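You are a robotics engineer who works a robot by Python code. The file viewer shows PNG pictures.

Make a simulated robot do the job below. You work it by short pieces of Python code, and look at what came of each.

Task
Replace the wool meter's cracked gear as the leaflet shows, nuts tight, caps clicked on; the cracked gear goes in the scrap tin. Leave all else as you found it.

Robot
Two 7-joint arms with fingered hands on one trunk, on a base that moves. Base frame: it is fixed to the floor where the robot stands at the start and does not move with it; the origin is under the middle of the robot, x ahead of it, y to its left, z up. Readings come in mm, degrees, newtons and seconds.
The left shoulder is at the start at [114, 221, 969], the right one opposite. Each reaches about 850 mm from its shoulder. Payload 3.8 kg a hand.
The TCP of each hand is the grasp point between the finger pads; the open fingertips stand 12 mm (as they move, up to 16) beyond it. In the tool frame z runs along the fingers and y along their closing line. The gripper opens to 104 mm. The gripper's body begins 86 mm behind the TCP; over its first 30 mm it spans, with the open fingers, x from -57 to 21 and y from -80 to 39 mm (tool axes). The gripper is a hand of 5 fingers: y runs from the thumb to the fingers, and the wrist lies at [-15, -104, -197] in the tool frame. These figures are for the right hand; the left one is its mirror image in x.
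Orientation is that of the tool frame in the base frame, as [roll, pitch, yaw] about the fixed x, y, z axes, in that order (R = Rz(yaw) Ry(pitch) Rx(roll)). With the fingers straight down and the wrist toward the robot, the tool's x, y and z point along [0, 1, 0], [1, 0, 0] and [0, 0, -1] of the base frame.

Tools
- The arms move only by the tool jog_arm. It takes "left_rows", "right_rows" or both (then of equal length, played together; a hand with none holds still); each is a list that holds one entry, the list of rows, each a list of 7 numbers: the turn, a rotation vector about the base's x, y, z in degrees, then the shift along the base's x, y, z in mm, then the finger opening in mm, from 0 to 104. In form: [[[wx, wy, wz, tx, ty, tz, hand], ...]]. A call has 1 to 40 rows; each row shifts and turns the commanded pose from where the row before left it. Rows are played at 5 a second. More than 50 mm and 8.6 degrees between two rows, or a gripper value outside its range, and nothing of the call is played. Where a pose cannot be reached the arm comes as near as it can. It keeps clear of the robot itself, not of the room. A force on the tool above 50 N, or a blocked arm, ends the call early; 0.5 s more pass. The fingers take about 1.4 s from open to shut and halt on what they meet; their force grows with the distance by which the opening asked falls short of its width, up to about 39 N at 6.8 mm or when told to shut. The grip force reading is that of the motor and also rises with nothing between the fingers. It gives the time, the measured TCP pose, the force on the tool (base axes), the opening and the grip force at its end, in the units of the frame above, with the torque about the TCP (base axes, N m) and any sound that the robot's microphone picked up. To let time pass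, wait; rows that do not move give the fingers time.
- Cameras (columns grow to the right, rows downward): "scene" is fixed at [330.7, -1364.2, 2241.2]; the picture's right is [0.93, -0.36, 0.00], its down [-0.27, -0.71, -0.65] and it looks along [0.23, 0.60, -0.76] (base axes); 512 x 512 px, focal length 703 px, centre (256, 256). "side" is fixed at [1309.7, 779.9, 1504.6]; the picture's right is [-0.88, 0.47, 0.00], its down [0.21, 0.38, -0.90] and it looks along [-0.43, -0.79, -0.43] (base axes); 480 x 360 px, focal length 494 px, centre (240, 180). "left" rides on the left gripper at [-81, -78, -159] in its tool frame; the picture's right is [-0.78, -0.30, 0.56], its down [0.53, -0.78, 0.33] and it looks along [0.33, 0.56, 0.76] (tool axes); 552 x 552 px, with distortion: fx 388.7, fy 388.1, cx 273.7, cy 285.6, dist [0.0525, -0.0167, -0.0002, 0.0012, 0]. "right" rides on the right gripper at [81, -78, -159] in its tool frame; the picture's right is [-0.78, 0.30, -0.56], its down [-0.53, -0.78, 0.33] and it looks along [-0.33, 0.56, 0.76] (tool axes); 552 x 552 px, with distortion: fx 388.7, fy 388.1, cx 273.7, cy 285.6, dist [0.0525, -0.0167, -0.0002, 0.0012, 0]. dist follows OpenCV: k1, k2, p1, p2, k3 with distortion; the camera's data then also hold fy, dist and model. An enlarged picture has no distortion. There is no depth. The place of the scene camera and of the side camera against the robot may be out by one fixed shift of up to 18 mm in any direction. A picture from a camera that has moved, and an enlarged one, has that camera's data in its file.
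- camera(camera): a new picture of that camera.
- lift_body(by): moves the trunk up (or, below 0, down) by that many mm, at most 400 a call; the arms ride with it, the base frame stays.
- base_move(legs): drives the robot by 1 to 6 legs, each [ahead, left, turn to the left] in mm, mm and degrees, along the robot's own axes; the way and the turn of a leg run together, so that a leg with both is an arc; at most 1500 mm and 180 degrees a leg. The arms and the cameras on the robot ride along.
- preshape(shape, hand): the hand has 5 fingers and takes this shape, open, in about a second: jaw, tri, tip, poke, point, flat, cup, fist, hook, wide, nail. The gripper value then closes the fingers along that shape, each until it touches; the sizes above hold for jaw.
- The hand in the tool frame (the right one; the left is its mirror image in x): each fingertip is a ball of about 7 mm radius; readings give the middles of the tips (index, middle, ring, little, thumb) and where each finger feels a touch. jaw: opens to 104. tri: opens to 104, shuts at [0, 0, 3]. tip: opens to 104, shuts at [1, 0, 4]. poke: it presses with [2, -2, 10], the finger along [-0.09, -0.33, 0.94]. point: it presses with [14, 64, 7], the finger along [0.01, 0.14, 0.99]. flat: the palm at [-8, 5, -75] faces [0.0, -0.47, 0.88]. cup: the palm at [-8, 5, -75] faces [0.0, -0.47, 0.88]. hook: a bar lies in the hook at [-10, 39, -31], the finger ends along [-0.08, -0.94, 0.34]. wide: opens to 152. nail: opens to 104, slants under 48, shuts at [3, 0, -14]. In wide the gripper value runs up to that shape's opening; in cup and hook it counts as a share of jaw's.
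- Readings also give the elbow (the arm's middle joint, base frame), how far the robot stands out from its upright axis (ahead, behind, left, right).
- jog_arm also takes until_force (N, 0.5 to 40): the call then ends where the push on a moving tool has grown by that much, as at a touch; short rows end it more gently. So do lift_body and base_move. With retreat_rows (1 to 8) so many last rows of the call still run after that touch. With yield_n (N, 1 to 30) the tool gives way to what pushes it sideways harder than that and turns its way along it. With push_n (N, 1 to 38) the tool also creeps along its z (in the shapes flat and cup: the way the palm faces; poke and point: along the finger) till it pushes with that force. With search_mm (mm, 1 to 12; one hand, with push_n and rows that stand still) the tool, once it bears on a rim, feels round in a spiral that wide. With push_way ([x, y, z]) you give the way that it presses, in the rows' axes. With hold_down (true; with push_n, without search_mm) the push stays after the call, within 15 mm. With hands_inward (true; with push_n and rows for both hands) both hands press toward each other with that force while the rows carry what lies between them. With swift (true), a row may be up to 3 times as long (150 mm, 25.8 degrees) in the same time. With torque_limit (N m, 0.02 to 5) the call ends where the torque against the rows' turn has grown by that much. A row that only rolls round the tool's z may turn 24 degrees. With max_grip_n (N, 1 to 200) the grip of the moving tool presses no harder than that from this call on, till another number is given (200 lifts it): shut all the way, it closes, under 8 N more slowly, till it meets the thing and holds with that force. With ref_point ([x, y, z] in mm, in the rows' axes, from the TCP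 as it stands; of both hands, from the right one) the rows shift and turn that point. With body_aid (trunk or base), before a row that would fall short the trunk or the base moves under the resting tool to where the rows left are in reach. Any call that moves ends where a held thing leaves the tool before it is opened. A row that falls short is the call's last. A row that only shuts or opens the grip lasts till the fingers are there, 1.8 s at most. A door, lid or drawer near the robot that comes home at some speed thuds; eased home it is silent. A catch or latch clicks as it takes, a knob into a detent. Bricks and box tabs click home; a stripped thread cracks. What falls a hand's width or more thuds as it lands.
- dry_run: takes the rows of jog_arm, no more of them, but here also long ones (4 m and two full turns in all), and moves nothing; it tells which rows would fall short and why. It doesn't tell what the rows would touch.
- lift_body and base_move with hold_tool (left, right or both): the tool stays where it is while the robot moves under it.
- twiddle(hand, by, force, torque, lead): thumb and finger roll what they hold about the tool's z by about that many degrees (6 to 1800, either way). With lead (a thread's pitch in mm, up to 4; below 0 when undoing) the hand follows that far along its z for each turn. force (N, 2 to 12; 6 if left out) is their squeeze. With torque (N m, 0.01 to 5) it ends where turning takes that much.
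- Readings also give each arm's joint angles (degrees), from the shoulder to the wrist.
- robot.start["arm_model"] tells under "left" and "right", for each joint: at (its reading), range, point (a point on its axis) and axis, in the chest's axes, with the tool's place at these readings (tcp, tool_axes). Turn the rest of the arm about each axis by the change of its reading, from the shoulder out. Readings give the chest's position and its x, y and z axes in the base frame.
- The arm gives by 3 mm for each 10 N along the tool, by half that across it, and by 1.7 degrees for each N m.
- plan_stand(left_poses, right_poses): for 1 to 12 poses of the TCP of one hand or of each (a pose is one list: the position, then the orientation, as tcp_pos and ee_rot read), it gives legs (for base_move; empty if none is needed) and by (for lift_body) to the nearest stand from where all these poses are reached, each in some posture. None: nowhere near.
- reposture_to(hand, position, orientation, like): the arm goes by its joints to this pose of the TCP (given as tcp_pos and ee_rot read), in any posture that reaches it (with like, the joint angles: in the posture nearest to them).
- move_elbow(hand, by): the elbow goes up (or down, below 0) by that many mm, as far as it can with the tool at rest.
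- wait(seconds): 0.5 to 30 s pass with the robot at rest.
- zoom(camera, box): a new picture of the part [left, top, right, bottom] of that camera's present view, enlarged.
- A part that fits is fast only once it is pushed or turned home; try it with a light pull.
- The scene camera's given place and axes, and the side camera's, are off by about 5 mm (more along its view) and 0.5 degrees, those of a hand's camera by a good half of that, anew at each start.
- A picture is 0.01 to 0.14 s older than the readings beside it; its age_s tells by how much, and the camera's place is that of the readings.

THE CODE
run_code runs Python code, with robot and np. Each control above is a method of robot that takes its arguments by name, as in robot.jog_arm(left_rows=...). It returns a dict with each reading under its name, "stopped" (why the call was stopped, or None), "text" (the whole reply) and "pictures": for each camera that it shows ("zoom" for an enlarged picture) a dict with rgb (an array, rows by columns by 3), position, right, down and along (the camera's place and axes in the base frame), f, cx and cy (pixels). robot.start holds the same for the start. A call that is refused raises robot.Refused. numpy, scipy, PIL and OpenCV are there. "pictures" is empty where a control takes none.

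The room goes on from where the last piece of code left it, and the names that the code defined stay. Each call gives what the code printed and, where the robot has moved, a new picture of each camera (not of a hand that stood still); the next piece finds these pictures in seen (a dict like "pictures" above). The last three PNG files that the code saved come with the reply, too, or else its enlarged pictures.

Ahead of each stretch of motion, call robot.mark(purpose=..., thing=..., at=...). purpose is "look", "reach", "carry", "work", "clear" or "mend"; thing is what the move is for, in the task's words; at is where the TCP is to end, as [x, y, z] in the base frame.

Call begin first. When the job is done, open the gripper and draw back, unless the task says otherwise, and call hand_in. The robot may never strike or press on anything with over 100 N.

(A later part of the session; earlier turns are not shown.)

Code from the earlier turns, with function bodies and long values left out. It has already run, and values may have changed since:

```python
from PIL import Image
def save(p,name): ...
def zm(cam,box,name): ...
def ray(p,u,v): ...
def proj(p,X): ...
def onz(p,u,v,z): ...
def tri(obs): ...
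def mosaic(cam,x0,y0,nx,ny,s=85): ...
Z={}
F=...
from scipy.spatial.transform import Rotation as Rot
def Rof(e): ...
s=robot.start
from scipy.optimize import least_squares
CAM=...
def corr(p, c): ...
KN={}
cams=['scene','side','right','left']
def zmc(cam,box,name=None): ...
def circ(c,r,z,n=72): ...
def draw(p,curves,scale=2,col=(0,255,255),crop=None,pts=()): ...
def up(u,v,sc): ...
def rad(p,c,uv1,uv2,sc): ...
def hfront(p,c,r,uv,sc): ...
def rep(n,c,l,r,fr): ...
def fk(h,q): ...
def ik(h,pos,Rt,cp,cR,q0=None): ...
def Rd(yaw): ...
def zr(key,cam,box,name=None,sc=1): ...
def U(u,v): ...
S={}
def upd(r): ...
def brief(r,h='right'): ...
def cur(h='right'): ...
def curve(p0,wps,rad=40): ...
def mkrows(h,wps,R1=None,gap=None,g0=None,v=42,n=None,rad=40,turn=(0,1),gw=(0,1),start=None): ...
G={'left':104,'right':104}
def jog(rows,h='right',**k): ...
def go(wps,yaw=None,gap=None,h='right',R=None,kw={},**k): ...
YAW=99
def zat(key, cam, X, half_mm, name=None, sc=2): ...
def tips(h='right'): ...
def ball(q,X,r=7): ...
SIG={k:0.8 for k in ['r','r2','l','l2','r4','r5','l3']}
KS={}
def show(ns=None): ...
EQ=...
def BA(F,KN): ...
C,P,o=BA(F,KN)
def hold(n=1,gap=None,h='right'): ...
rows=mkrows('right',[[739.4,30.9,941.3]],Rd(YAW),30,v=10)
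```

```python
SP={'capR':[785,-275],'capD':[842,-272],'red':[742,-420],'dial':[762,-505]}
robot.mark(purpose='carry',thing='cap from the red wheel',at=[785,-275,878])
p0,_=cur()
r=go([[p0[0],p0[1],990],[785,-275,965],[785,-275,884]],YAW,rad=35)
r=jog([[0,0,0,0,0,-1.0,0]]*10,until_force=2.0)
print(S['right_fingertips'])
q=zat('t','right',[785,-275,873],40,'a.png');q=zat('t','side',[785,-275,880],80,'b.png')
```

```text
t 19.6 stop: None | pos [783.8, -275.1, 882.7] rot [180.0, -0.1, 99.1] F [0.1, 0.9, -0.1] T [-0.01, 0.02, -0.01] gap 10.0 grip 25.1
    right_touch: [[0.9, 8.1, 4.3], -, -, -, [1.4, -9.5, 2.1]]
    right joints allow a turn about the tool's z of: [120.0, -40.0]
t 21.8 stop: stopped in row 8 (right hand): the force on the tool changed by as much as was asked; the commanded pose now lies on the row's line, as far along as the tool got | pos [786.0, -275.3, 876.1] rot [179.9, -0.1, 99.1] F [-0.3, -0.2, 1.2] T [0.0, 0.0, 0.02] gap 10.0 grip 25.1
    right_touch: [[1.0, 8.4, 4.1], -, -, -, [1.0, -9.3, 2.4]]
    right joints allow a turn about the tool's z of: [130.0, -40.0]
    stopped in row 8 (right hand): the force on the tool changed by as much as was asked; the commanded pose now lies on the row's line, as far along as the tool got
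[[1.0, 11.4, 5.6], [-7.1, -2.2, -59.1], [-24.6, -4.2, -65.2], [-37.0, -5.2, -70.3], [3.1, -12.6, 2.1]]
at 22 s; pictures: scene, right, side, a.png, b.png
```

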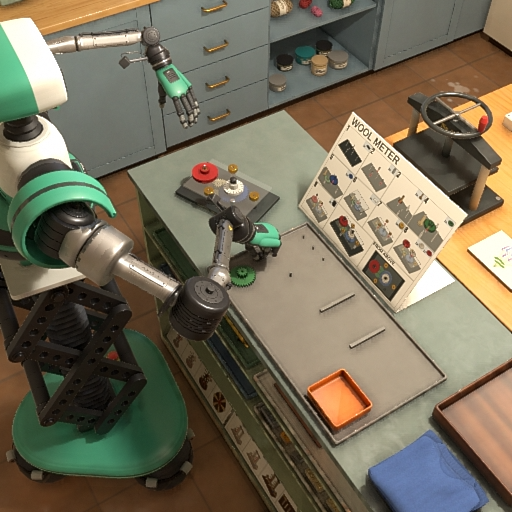

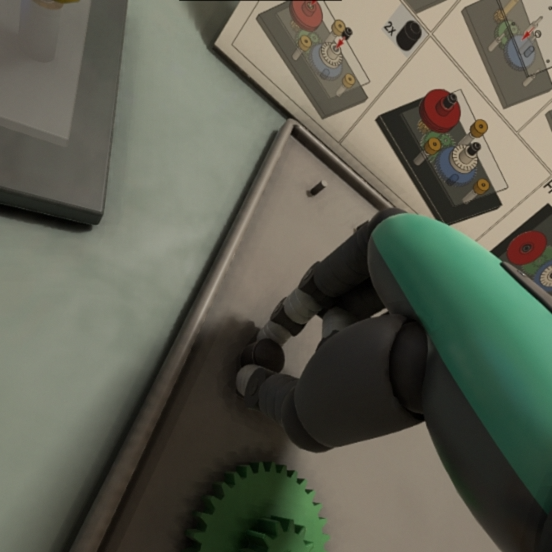

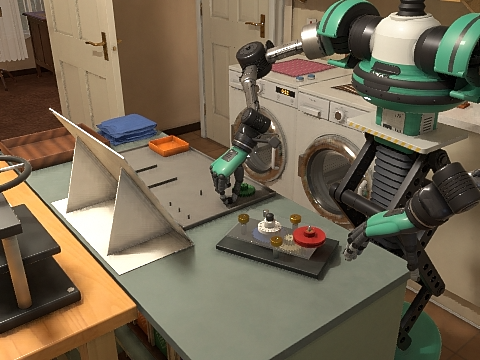

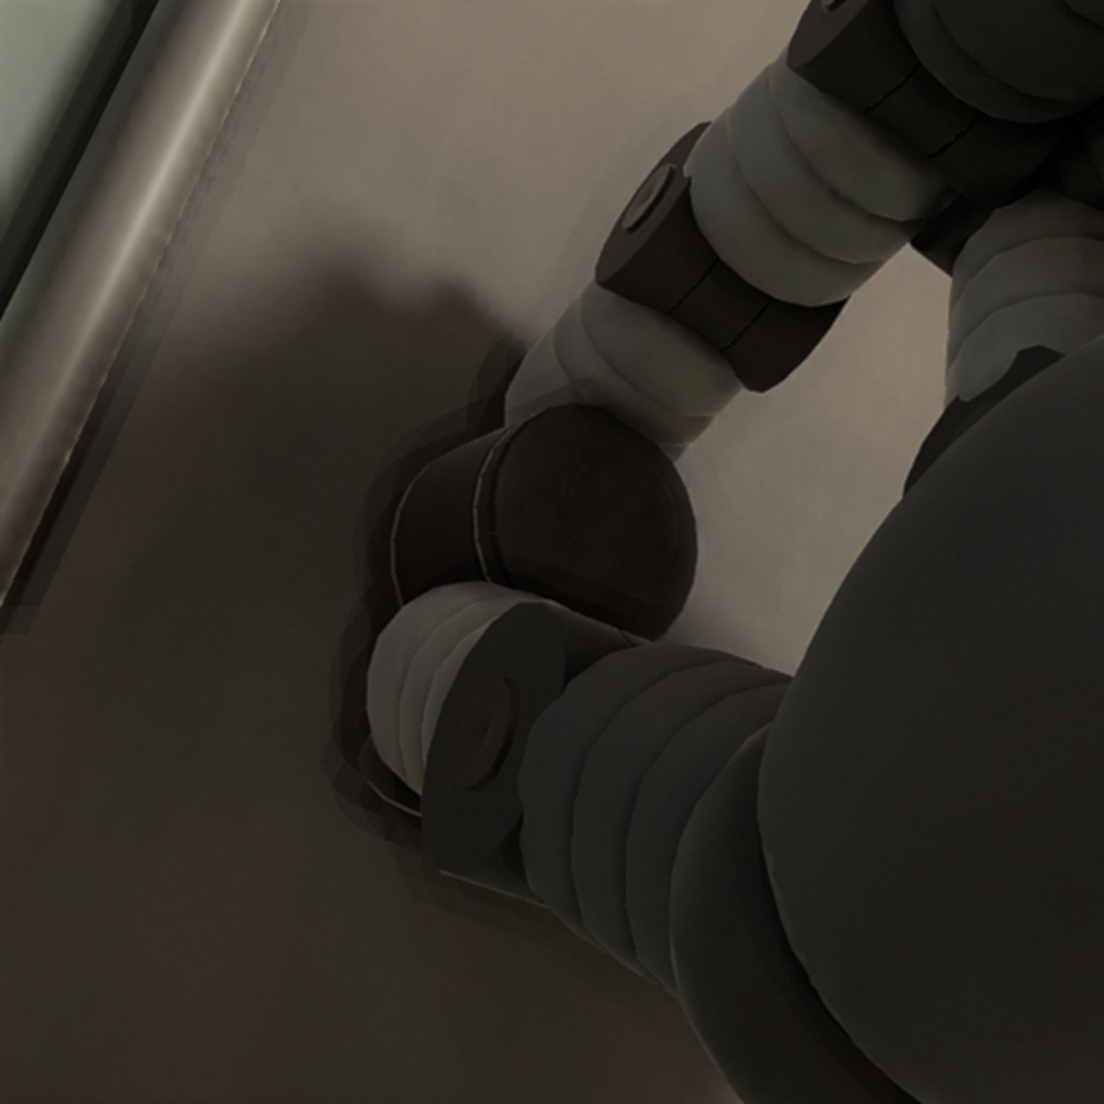

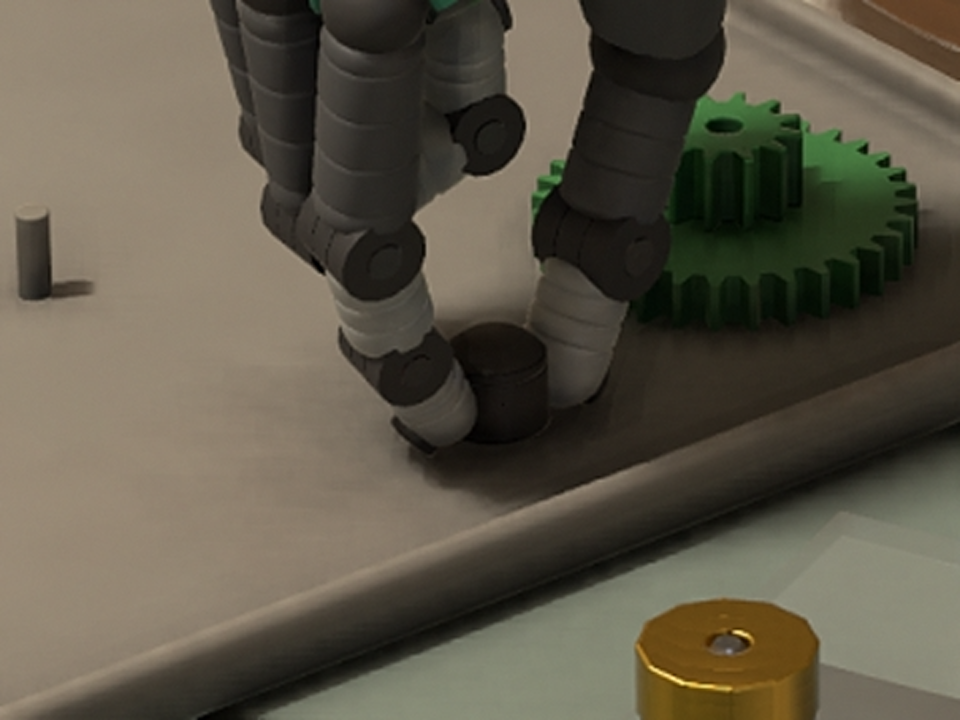

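```python
PL={'capR':cur()}
robot.mark(purpose='reach',thing='cap on the dial',at=[793,-49.3,943.5])
p0,_=cur()
rows=hold(1,32)+mkrows('right',[[p0[0],p0[1],955],[793,-49.3,995],[793,-49.3,964]],Rd(YAW),36,g0=32,rad=35)
r=jog(rows)
def look(X,cvf,half=40,keys=(None,None),cams_=('right','left'),names=('a.png','b.png','c.png')):
    out=[]
    for i,cam in enumerate(cams_):
        key=keys[i] if i<len(keys) and keys[i] else 't'+cam
        q=zat(key,cam,X,half*(1 if cam=='right' else 1.15 if cam=='left' else 1.9));out.append(q)
        Image.fromarray(draw(q,cvf(q) if callable(cvf) else cvf,2)).save(names[i])
    return out
T=tips();c=P['capD']
qq=look([793,-49,945],lambda q:[ball(q,T[0],7.5),ball(q,T[4],7.5),circ(c,9,944.5),circ(c,13,930.5),circ(c,27,915)])
q=zat('t','side',[785,-275,880],80,'c.png')
```

```text
t 25.6 stop: None | pos [793.3, -47.3, 965.0] rot [180.0, 0.0, 99.1] F [0.3, -0.4, -0.2] T [0.03, -0.04, 0.03] gap 33.9 grip 0.0
    right joints allow a turn about the tool's z of: [80.0, -130.0]
at 26 s; pictures: scene, right, side, a.png, b.png, c.png
```

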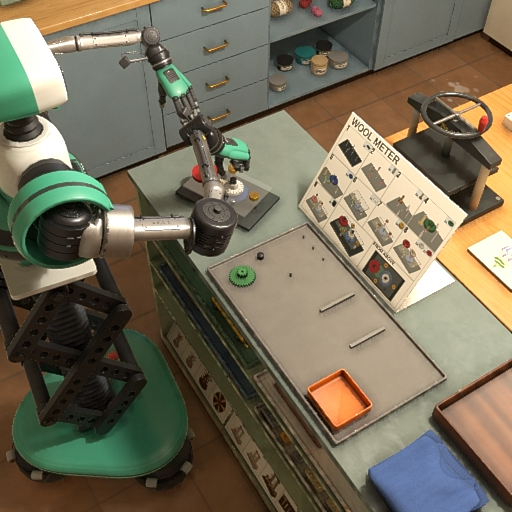

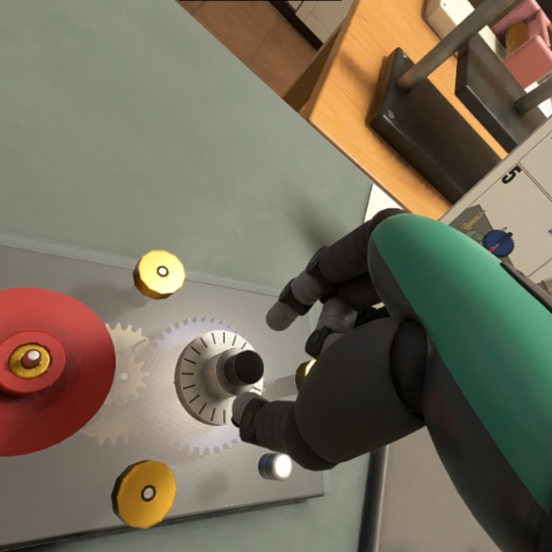

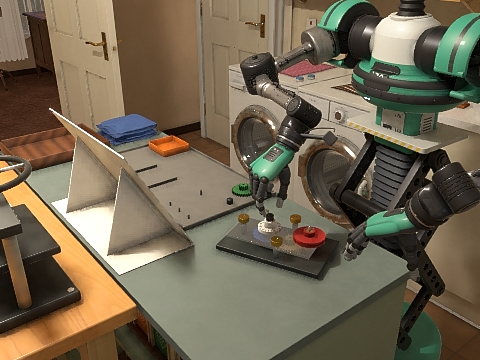

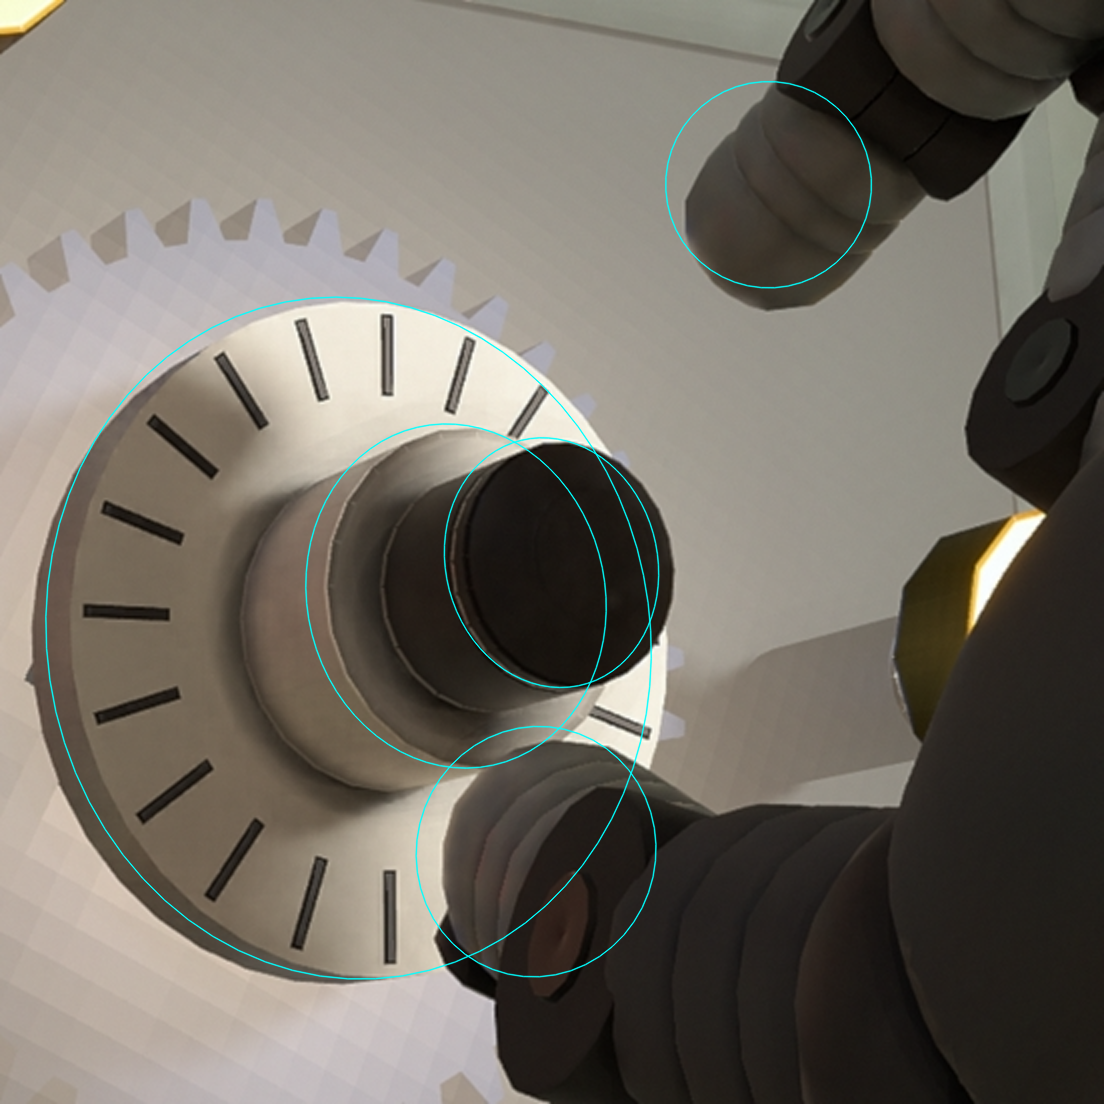

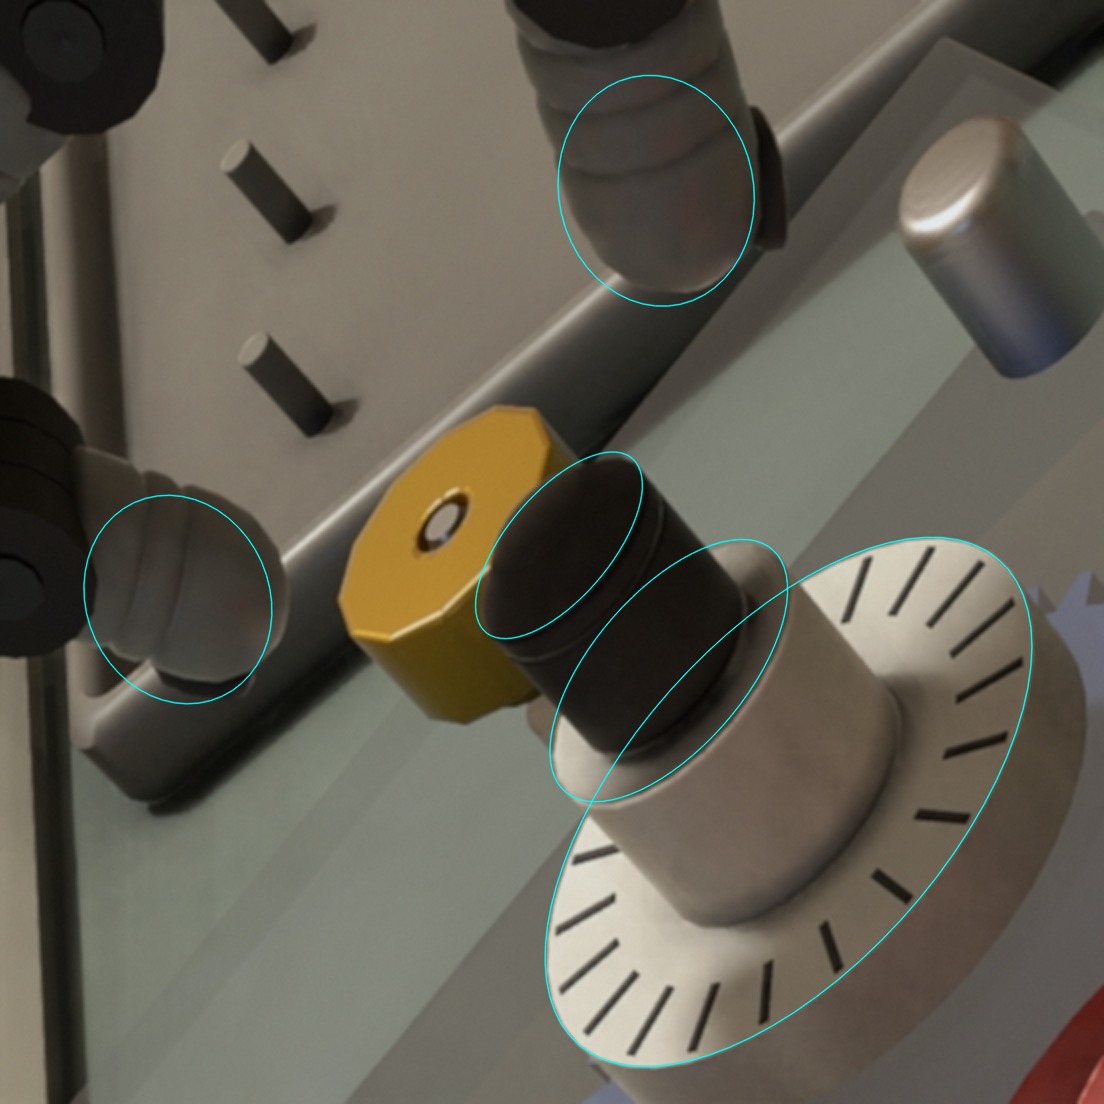

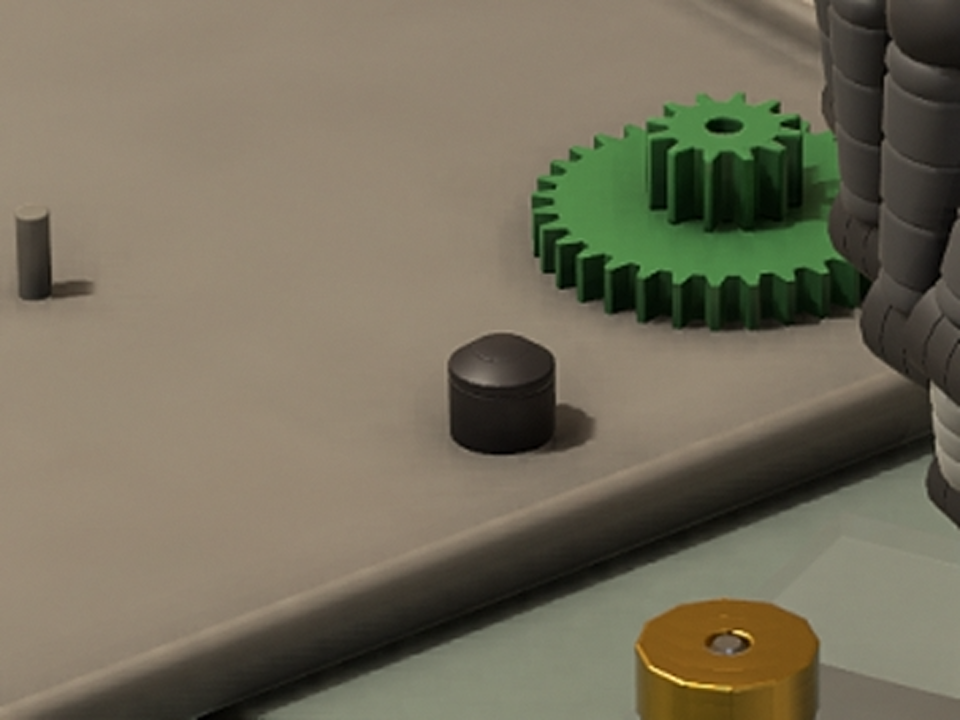

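```python
r=robot.camera(camera='right');print(r['text']);print(r.keys())
CT=None
p=r['pictures']['right'];print(p['position'],p['age_s'],Z['tright']['position'])
p0,R0=cur();print(R0.T@(p['position']-p0))
```

```text
taken
dict_keys(['stopped', 'text', 'taken', 'pictures'])
[ 703.6   17.4 1124.3] 0.034 [ 703.6   17.4 1124.3]
[  78.07  -78.34 -159.3 ]
at 26 s; pictures: none, as the robot has not moved
```

```python
p=s['pictures']['right'];R0=Rof(s['right_ee_rot'])
def Bof(p):
    B=np.stack([p['right'],p['down'],p['along']],1);Uu,_,Vt=np.linalg.svd(B);return Uu@Vt
CB=R0.T@Bof(p);CO=R0.T@(p['position']-np.array(s['right_tcp_pos']));print(CO,CB)
def fresh():
    p=robot.camera(camera='right')['pictures']['right'];R=Bof(p)@CB.T;t=p['position']-R@CO
    S['right_tcp_pos']=t.tolist();S['right_ee_rot']=Rot.from_matrix(R).as_euler('xyz',degrees=True).tolist();return t,R
print(fresh()[0],S['right_ee_rot'])
q=zr('r8','right',[0,235,310,545]);q=corr(q,C['right'])
Image.fromarray(draw(q,[circ(P[n],13.3,921.6) for n in('nutA','nutB')]+[circ(P['capR'],13,929.3),circ(P['capD'],27,915),circ(P['knob'],7,906.5)],2,pts=[P[n] for n in('nutA','nutB','pin','knob')])).save('a.png')
q=zat('l6','left',[765,-30,925],85);Image.fromarray(draw(q,[circ(P['capR'],13,929.3)],2,pts=[P[n] for n in('nutA','nutB','nutC','pin','knob')])).save('b.png')
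```

```text
[  81.3  -76.7 -159.7] [[-0.78 -0.53 -0.33]
 [ 0.29 -0.78  0.56]
 [-0.56  0.33  0.76]]
[792.22 -50.61 964.56] [-179.9609790355206, 0.0067578259775962655, 99.2116310882413]
at 26 s; pictures: a.png, b.png
```

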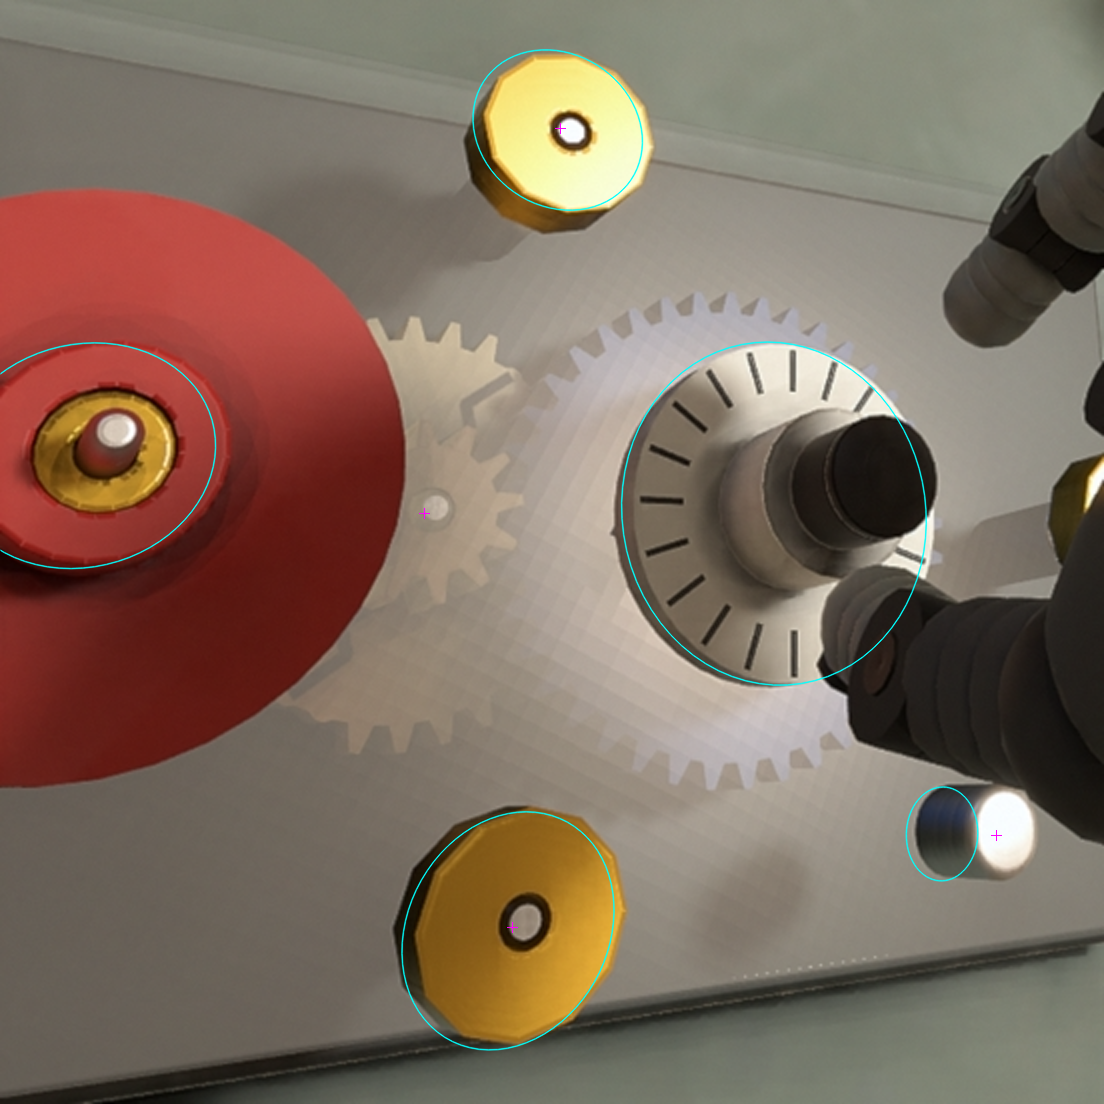

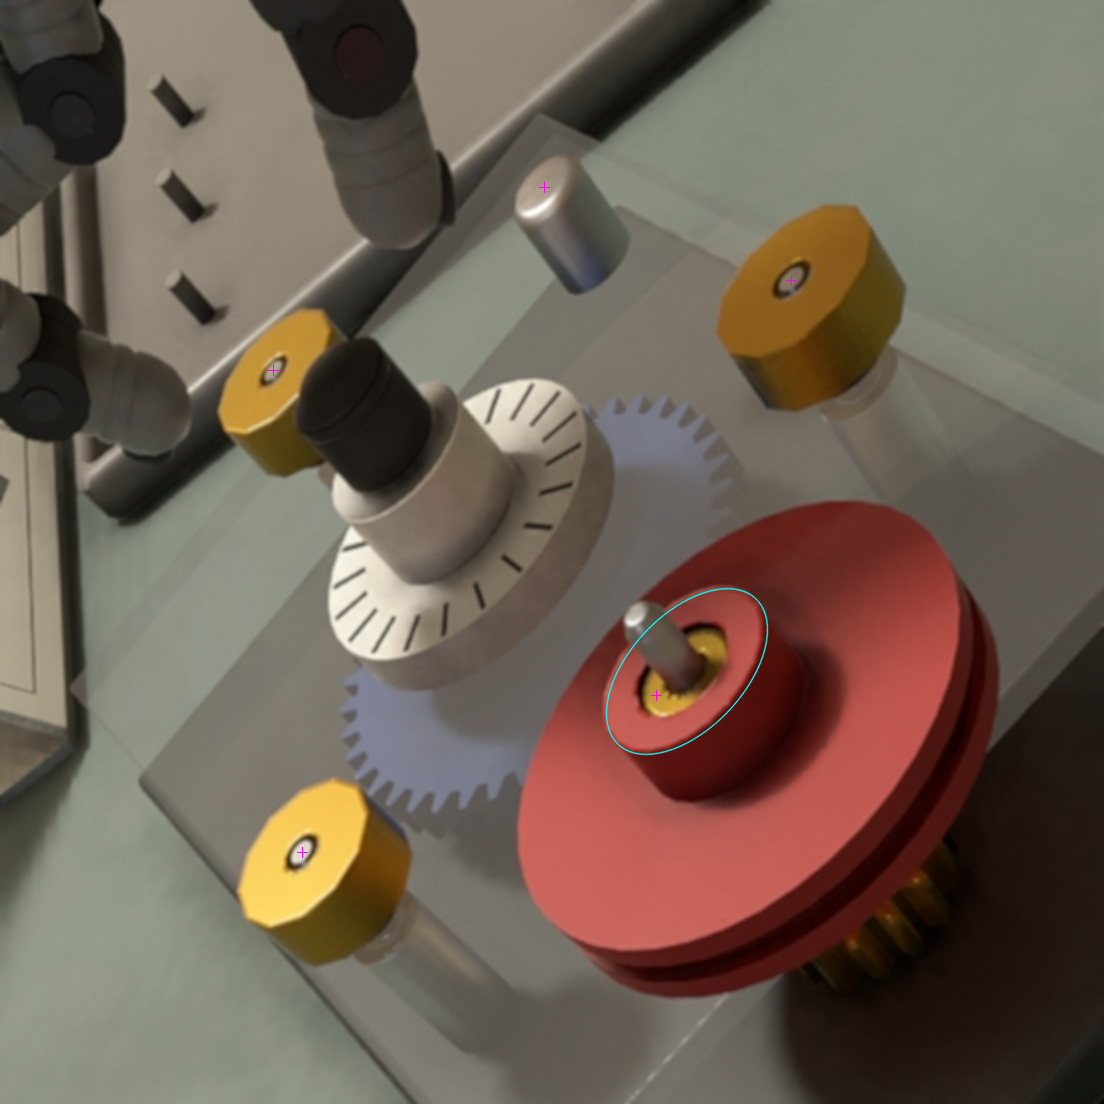

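```python
for k in ['r6','r7','tright','r8']:
    z=Z[k]
    if 'tcp' in z: t,R=z['tcp'];print(k,R.T@(z['position']-t),Rot.from_matrix(R.T@Bof(z)@CB.T).as_rotvec(degrees=True))
for k in ['l4','l5','l6','tleft']: print(k,Z[k]['position'],Z[k]['along'].round(4).tolist())
p=s['pictures']['left'];R0=Rof(s['left_ee_rot']);print(R0.T@(p['position']-np.array(s['left_tcp_pos'])))
print(seen['right']['position'],seen['right']['age_s'],seen.keys())
print(S['right_joint angles'],S['chest position'],S['chest axes'],S['robot x, y, heading'])
t,R,_=fk('right',S['right_joint angles']);print(np.array(S['chest position'])+np.array(S['chest axes']).T@t)
```

```text
r6 [  79.2   -77.7  -158.23] [ 0.03  0.01 -0.1 ]
r7 [  79.2   -77.7  -158.23] [ 0.03  0.01 -0.1 ]
tright [  78.07  -78.34 -159.3 ] [ 0.04 -0.01 -0.11]
l4 [ 618.1  285.8 1122.6] [0.5018, -0.4045, -0.7646]
l5 [ 618.1  285.8 1122.6] [0.5018, -0.4045, -0.7646]
l6 [ 617.9  285.3 1122.9] [0.5019, -0.4037, -0.765]
tleft [ 617.9  285.3 1122.9] [0.5019, -0.4037, -0.765]
[ -81.2  -77.3 -158.4]
[ 703.6   17.4 1124.3] 0.034 dict_keys(['scene', 'right', 'left', 'side'])
[73.7, 13.5, -86.5, 91.4, 36.1, -79.5, 76.6] [282.2, -166.2, 1267.0] [[0.9959, 0.0818, -0.0391], [-0.0819, 0.9966, 0.0], [0.0389, 0.0032, 0.9992]] [301.9, -164.5, 4.7]
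[792.29 -47.94 965.63]
at 26 s; pictures: none, as the robot has not moved
```

```python
F['nutB']+=[('r8',*U(571,131)),('l6',*U(301,852))];F['nutA']+=[('r8',*U(525,922)),('l6',*U(791,279))];F['pin'].append(('r8',*U(435,508)));F['nutC'].append(('l6',*U(273,370)))
F['pinR']=[('r8',*U(116,431)),('l6',*U(636,614))]
F['knob']+=[('r8',*U(1005,830))]
F['peg1'].append(('l6',*U(174,279)));F['peg2'].append(('l6',*U(166,177)));F['peg3'].append(('l6',*U(157,84)))
GRP={'r6':'g1','r7':'g1','r8':'g2','tright':'g2','r':'g0','r2':'g0','r4':'g3','r5':'g3','l':'h0','l2':'h0','l3':'h1','l4':'h2','l5':'h2','l6':'h3'}
SIG={k:0.5 for k in ['r','r2','l','l2']}
D={}
def shifted(q,d):
    q=dict(q);q['position']=q['position']+d[:3];Rr=Rot.from_rotvec(np.radians(d[3:])).as_matrix()
    for k in('right','down','along'): q[k]=Rr@q[k]
    return q
def BA(F,KN):
    names=list(F)
    X0=np.array([P[n] if n in P else (KN[n] if n in KN else tri([(corr(Z[c],C[CAM[c]]),u,v) for c,u,v in F[n]])[0]) for n in names])
    keys=sorted({c for n in F for c,_,_ in F[n]});gs=sorted({GRP[k] for k in keys if k in GRP});ng=len(gs)
    def res(x):
        Cc={c:x[6*i:6*i+6] for i,c in enumerate(cams)};Dd=dict(zip(gs,x[24:24+6*ng].reshape(-1,6)));X=x[24+6*ng:].reshape(-1,3);r=[]
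        Q={k:corr(Z[k],Cc[CAM[k]]) for k in keys}
        for k in keys:
            if k in GRP: Q[k]=shifted(Q[k],Dd[GRP[k]])
        for n,Pp in zip(names,X):
            for c,u,v in F[n]:
                q=Q[c];d=(Pp-q['position'])@q['along']
                sig=max(0.8,SIG.get(c,0.2)*q['f']/d)
                r+=list((proj(q,Pp)[0]-[u,v])/sig)
            if n in KN: r+=list((Pp-KN[n])/KS.get(n,2.5))
        for a,b in EQ:
            if a in names and b in names: r.append((X[names.index(a),2]-X[names.index(b),2])/0.2)
        for g in gs: r+=list(Dd[g]/[.8,.8,.6,.08,.08,.1])
        for c in cams:
            if c in('scene','side'): r+=list(Cc[c][:3]/0.4)+list(Cc[c][3:]/12)
            else: r+=list(Cc[c][:3]/0.3)+list(Cc[c][3:]/[2.5,2.5,4])
        return np.array(r)
    o=least_squares(res,np.r_[np.concatenate([C[c] for c in cams]),np.concatenate([D.get(g,np.zeros(6)) for g in gs]),X0.ravel()],loss='soft_l1',max_nfev=25)
    D.update(dict(zip(gs,o.x[24:24+6*ng].reshape(-1,6))))
    return {c:o.x[6*i:6*i+6] for i,c in enumerate(cams)},dict(zip(names,o.x[24+6*ng:].reshape(-1,3))),o
def Qk(k):
    q=corr(Z[k],C[CAM[k]]);return shifted(q,D[GRP[k]]) if k in GRP and GRP[k] in D else q
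def show(ns=None):
    print(C);print(D)
    for n in (ns or P): print(n,P[n],[(c,np.round((proj(Qk(c),P[n])[0]-[u,v])*np.linalg.norm(P[n]-Z[c]['position'])/Z[c]['f'],1).tolist()) for c,u,v in F.get(n,[])])
KS['ix1']=KS['th1']=1.0
C,P,o=BA(F,KN);print(o.cost);show(['nutA','nutB','nutC','pin','pinR','capR','capD','knob','green','peg1','peg2','peg3','peg4','ix1','th1'])
# hand-eye: true camera -> tool, from the fingertips seen in r7
q=Qk('r7');R7=Rot.from_rotvec(np.radians(D['g1'][3:])).as_matrix()@Bof(Z['r7'])@CB.T
t7=(P['ix1']+P['th1'])/2-R7@np.array([0.1,-0.5,3.65])
HE=R7.T@(q['position']-t7);HB=R7.T@Bof(q);print(t7,HE)
def tcp_of(q):
    R=Bof(q)@HB.T;return q['position']-R@HE,R
print(tcp_of(Qk('r8'))[0])
```

```text
49.12857091963092
{'scene': array([  0.16,   0.49,   0.2 ,   3.05, -14.36,   9.3 ]), 'side': array([-0.04, -0.28,  0.47, -1.62,  3.58, -9.65]), 'right': array([ 0.18,  0.07, -0.25, -1.76,  1.02,  3.74]), 'left': array([ 0.34,  0.12, -0.1 ,  0.34, -1.3 , -3.52])}
{'g0': array([-0.29, -0.39,  0.13, -0.02,  0.01, -0.05]), 'g1': array([ 0.27, -0.29, -0.19, -0.03, -0.02,  0.09]), 'g2': array([-0.47,  1.02, -0.03,  0.03,  0.01, -0.04]), 'g3': array([ 0.33,  0.02, -0.02,  0.01, -0.01,  0.04]), 'h0': array([ 0.01,  0.48, -0.41,  0.03,  0.05,  0.01]), 'h1': array([-0.32, -0.42, -0.  , -0.02,  0.04, -0.  ]), 'h2': array([ 0.07, -0.26,  0.33, -0.05,  0.01, -0.01]), 'h3': array([-0.13, -0.14,  0.11, -0.07, -0.02, -0.  ])}
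nutA [724.27 -45.28 921.7 ] [('sc', [-0.0, 0.8]), ('si', [0.4, 0.2]), ('r', [-0.5, 0.3]), ('l4', [0.1, -0.0]), ('r6', [0.3, -0.6]), ('si2', [0.1, -0.6]), ('r8', [-0.0, 0.0]), ('l6', [-0.0, 0.0])]
nutB [815.54  15.75 921.78] [('sc', [-0.1, 0.6]), ('si', [-0.1, -0.1]), ('l3', [-0.0, 0.0]), ('l4', [0.1, 0.1]), ('r8', [0.0, -0.1]), ('l6', [0.0, -0.0])]
nutC [ 830.73 -106.08  921.7 ] [('sc', [-0.1, 0.3]), ('si', [-0.1, -0.3]), ('r', [-0.0, -0.2]), ('l4', [-0.0, 0.0]), ('l6', [-0.0, 0.0])]
pin [764.55  -6.54 898.66] [('sc', [0.5, -0.4]), ('si', [-0.0, -0.6]), ('r', [-0.2, -0.5]), ('l3', [0.2, 0.1]), ('si2', [-0.1, 0.3]), ('r8', [-0.0, -0.0])]
pinR [739.6   30.79 940.54] [('r8', [0.0, -0.0]), ('l6', [0.0, -0.0])]
capR [739.32  30.79 943.37] [('r7', [-0.1, 0.2]), ('l5', [-0.1, -0.1]), ('si2', [0.1, 0.1]), ('l3', [-0.1, -0.2])]
capD [793.3  -48.92 944.16] [('sc', [-0.1, -0.1]), ('si', [0.3, 0.4]), ('r', [1.0, -0.0])]
knob [ 770.12 -104.59  921.99] [('sc', [0.2, -0.1]), ('si', [0.1, 0.2]), ('r', [0.4, -0.1]), ('r8', [-0.1, 0.1])]
green [ 716.81 -315.36  890.08] [('sct', [-0.3, -0.3]), ('sit', [-0.1, 0.8]), ('r5', [0.1, 0.0])]
peg1 [ 913.21 -249.89  877.21] [('sct', [-0.0, 0.0]), ('sit', [-0.1, 0.8]), ('r2', [-0.1, -0.0]), ('r4', [0.1, 0.0]), ('l6', [0.2, 0.1])]
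peg2 [ 920.95 -293.99  877.18] [('sct', [0.0, 0.5]), ('sit', [0.6, -0.5]), ('r2', [0.4, 0.1]), ('r4', [-0.1, -0.1]), ('l6', [-0.2, 0.1])]
peg3 [ 928.71 -338.16  877.14] [('sct', [0.1, 0.3]), ('sit', [0.6, 0.8]), ('r2', [0.2, -0.5]), ('r4', [-0.0, -0.0]), ('l6', [-0.2, -0.4])]
peg4 [ 830.57 -355.89  881.47] [('sct', [0.0, 0.1]), ('sit', [-0.2, -0.3]), ('r4', [-0.0, -0.0])]
ix1 [766.82  35.03 971.32] [('r7', [-0.0, 0.0]), ('l5', [0.0, 0.2]), ('si2', [-0.0, -0.4])]
th1 [709.69  26.24 972.61] [('r7', [-0.1, 0.0]), ('l5', [-0.0, -0.1]), ('si2', [-0.0, 0.1])]
[738.78  30.62 975.61] [  78.69  -76.85 -154.07]
[792.23 -47.25 965.93]
at 26 s; pictures: none, as the robot has not moved
```

```python
def setp(p,yaw=None):
    S['right_tcp_pos']=list(map(float,p));S['right_ee_rot']=[180,0,YAW if yaw is None else yaw]
setp([792.5,-47.3,965.5])
r=jog(mkrows('right',[[794.0,-49.4,944]],None,30,v=9)+hold(1,0),max_grip_n=18)
print(S['right_fingertips'],fresh()[0])
robot.mark(purpose='work',thing='cap on the dial',at=[794,-49.4,953])
r=jog([[0,0,0,0,0,1.5,0]]*6,until_force=16)
print(S['right_fingertips'],fresh()[0])
qq=look([793,-49,945],[])
```

```text
t 28.4 stop: None | pos [794.8, -51.4, 942.9] rot [179.9, -0.1, 98.6] F [3.0, 0.2, 0.4] T [0.04, -0.06, 0.02] gap 13.2 grip 17.7
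    right_touch: [[1.7, 7.6, 3.3], -, -, -, [1.4, -8.7, 0.7]]
    right joints allow a turn about the tool's z of: [80.0, -130.0]
[[0.6, 12.4, 3.7], [-9.3, -2.9, -52.2], [-25.2, -6.3, -60.3], [-36.2, -7.9, -66.7], [0.1, -14.4, 2.1]] [793.81 -53.49 942.7 ]
t 29.9 stop: None | pos [792.5, -49.9, 954.0] rot [179.9, -0.1, 98.7] F [-0.5, 0.0, -0.5] T [0.01, -0.01, -0.03] gap 12.7 grip 17.6
    right_touch: [[1.8, 8.2, 3.3], -, -, -, [0.6, -8.6, 1.1]]
    right joints allow a turn about the tool's z of: [80.0, -130.0]
    heard: pop
[[1.0, 11.1, 3.7], [-8.7, -2.6, -59.3], [-25.0, -5.0, -66.0], [-36.5, -5.5, -71.6], [0.1, -14.4, 2.1]] [791.31 -51.92 952.98]
at 30 s; pictures: scene, right, side, a.png, b.png
```

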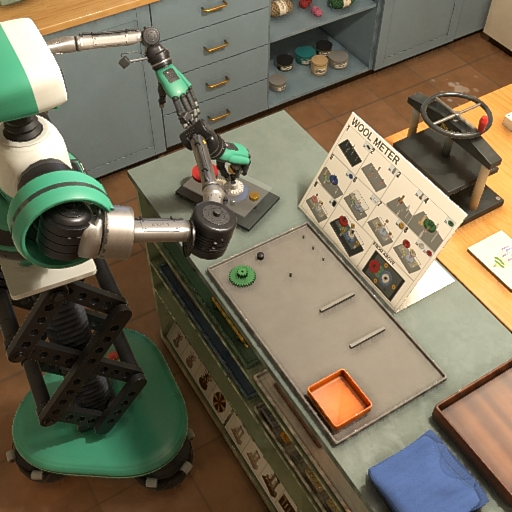

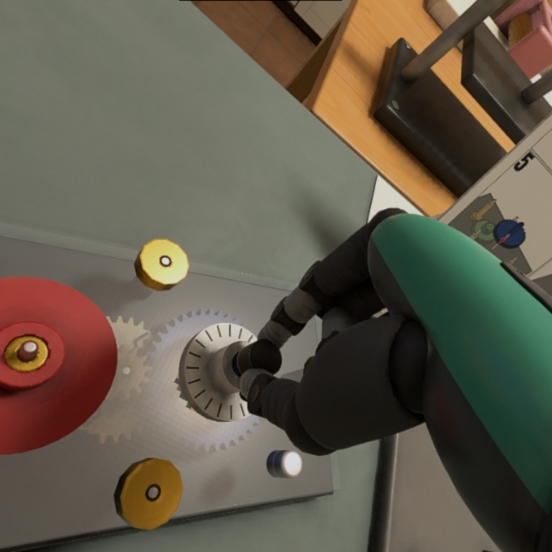

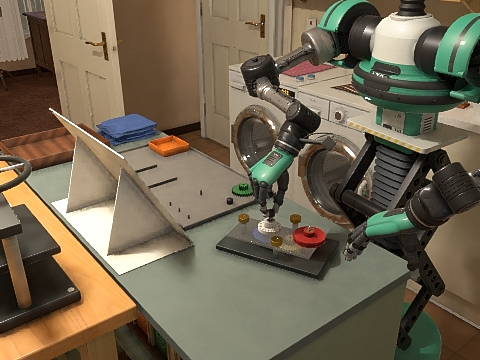

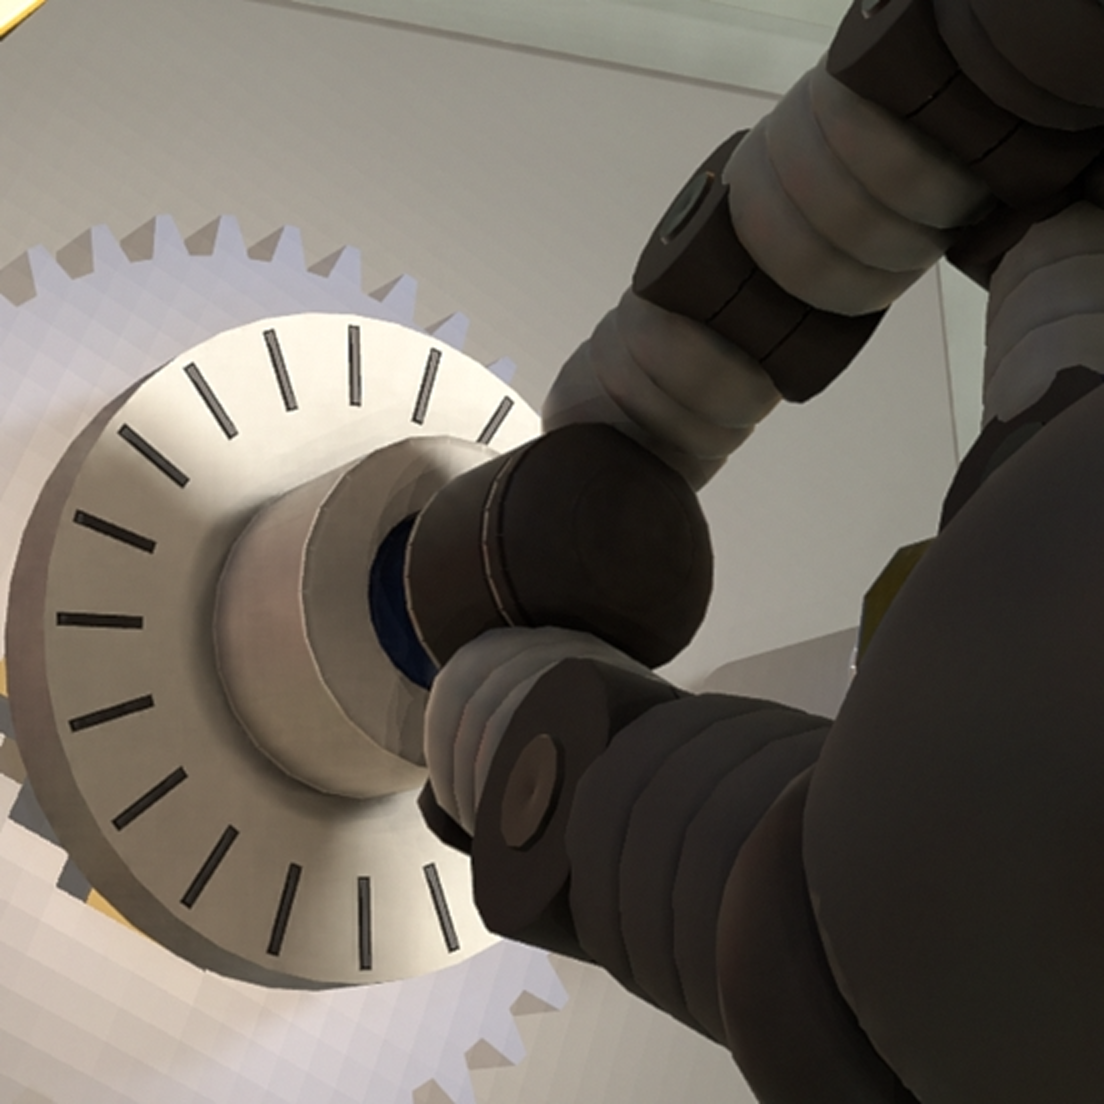

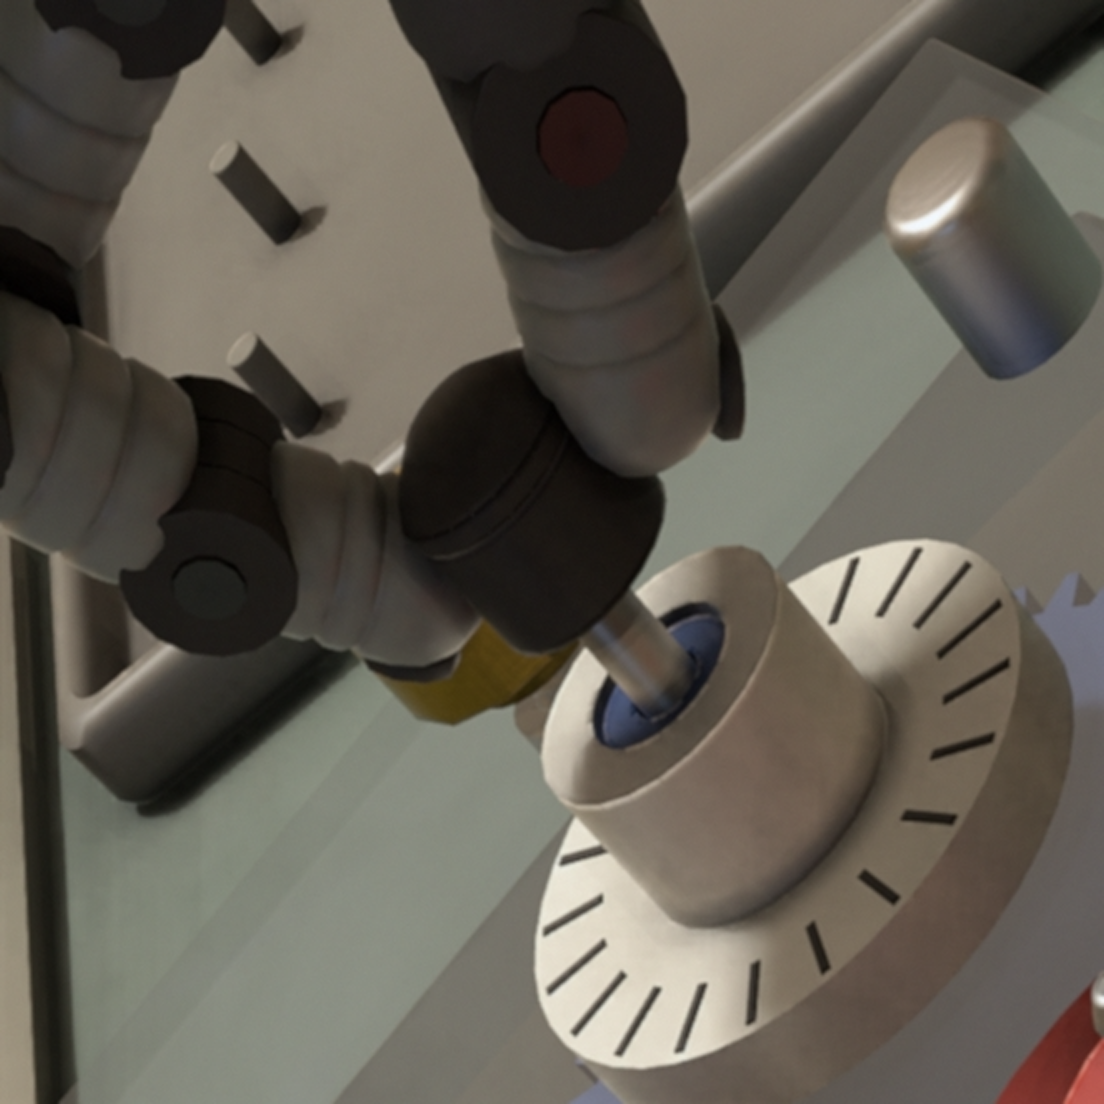

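```python
CO=np.array([79.2,-77.7,-159.0])
robot.mark(purpose='carry',thing='cap from the dial',at=[843,-274,877])
p0,_=fresh()
r=go([[p0[0],p0[1],990],[843,-274,960],[843,-274,883]],YAW,rad=35)
r=jog([[0,0,0,0,0,-1.0,0]]*10,until_force=2.0)
print(S['right_fingertips'],fresh()[0])
q=zat('t','right',[843,-274,873],40,'a.png');q=zat('t','side',[843,-274,880],80,'b.png')
```

```text
t 32.6 stop: None | pos [844.8, -274.3, 882.5] rot [-180.0, -0.3, 99.1] F [0.3, 0.1, -0.7] T [0.0, 0.01, -0.02] gap 12.7 grip 18.2
    right_touch: [[0.2, 8.2, 2.8], -, -, -, [1.1, -9.1, 0.9]]
    right joints allow a turn about the tool's z of: [140.0, -120.0]
t 34.6 stop: stopped in row 8 (right hand): the force on the tool changed by as much as was asked; the commanded pose now lies on the row's line, as far along as the tool got | pos [844.2, -276.3, 877.3] rot [-180.0, -0.3, 99.1] F [-0.4, 0.2, 1.0] T [0.05, -0.01, 0.0] gap 12.8 grip 18.3
    right_touch: [[1.0, 7.8, 2.7], -, -, -, [1.6, -9.2, 1.4]]
    right joints allow a turn about the tool's z of: [130.0, -120.0]
    stopped in row 8 (right hand): the force on the tool changed by as much as was asked; the commanded pose now lies on the row's line, as far along as the tool got
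[[1.0, 11.1, 3.7], [-8.7, -2.6, -59.3], [-25.0, -5.0, -66.0], [-36.5, -5.5, -71.6], [1.0, -13.5, 2.4]] [ 844.79 -273.28  877.  ]
at 35 s; pictures: scene, right, side, a.png, b.png
```

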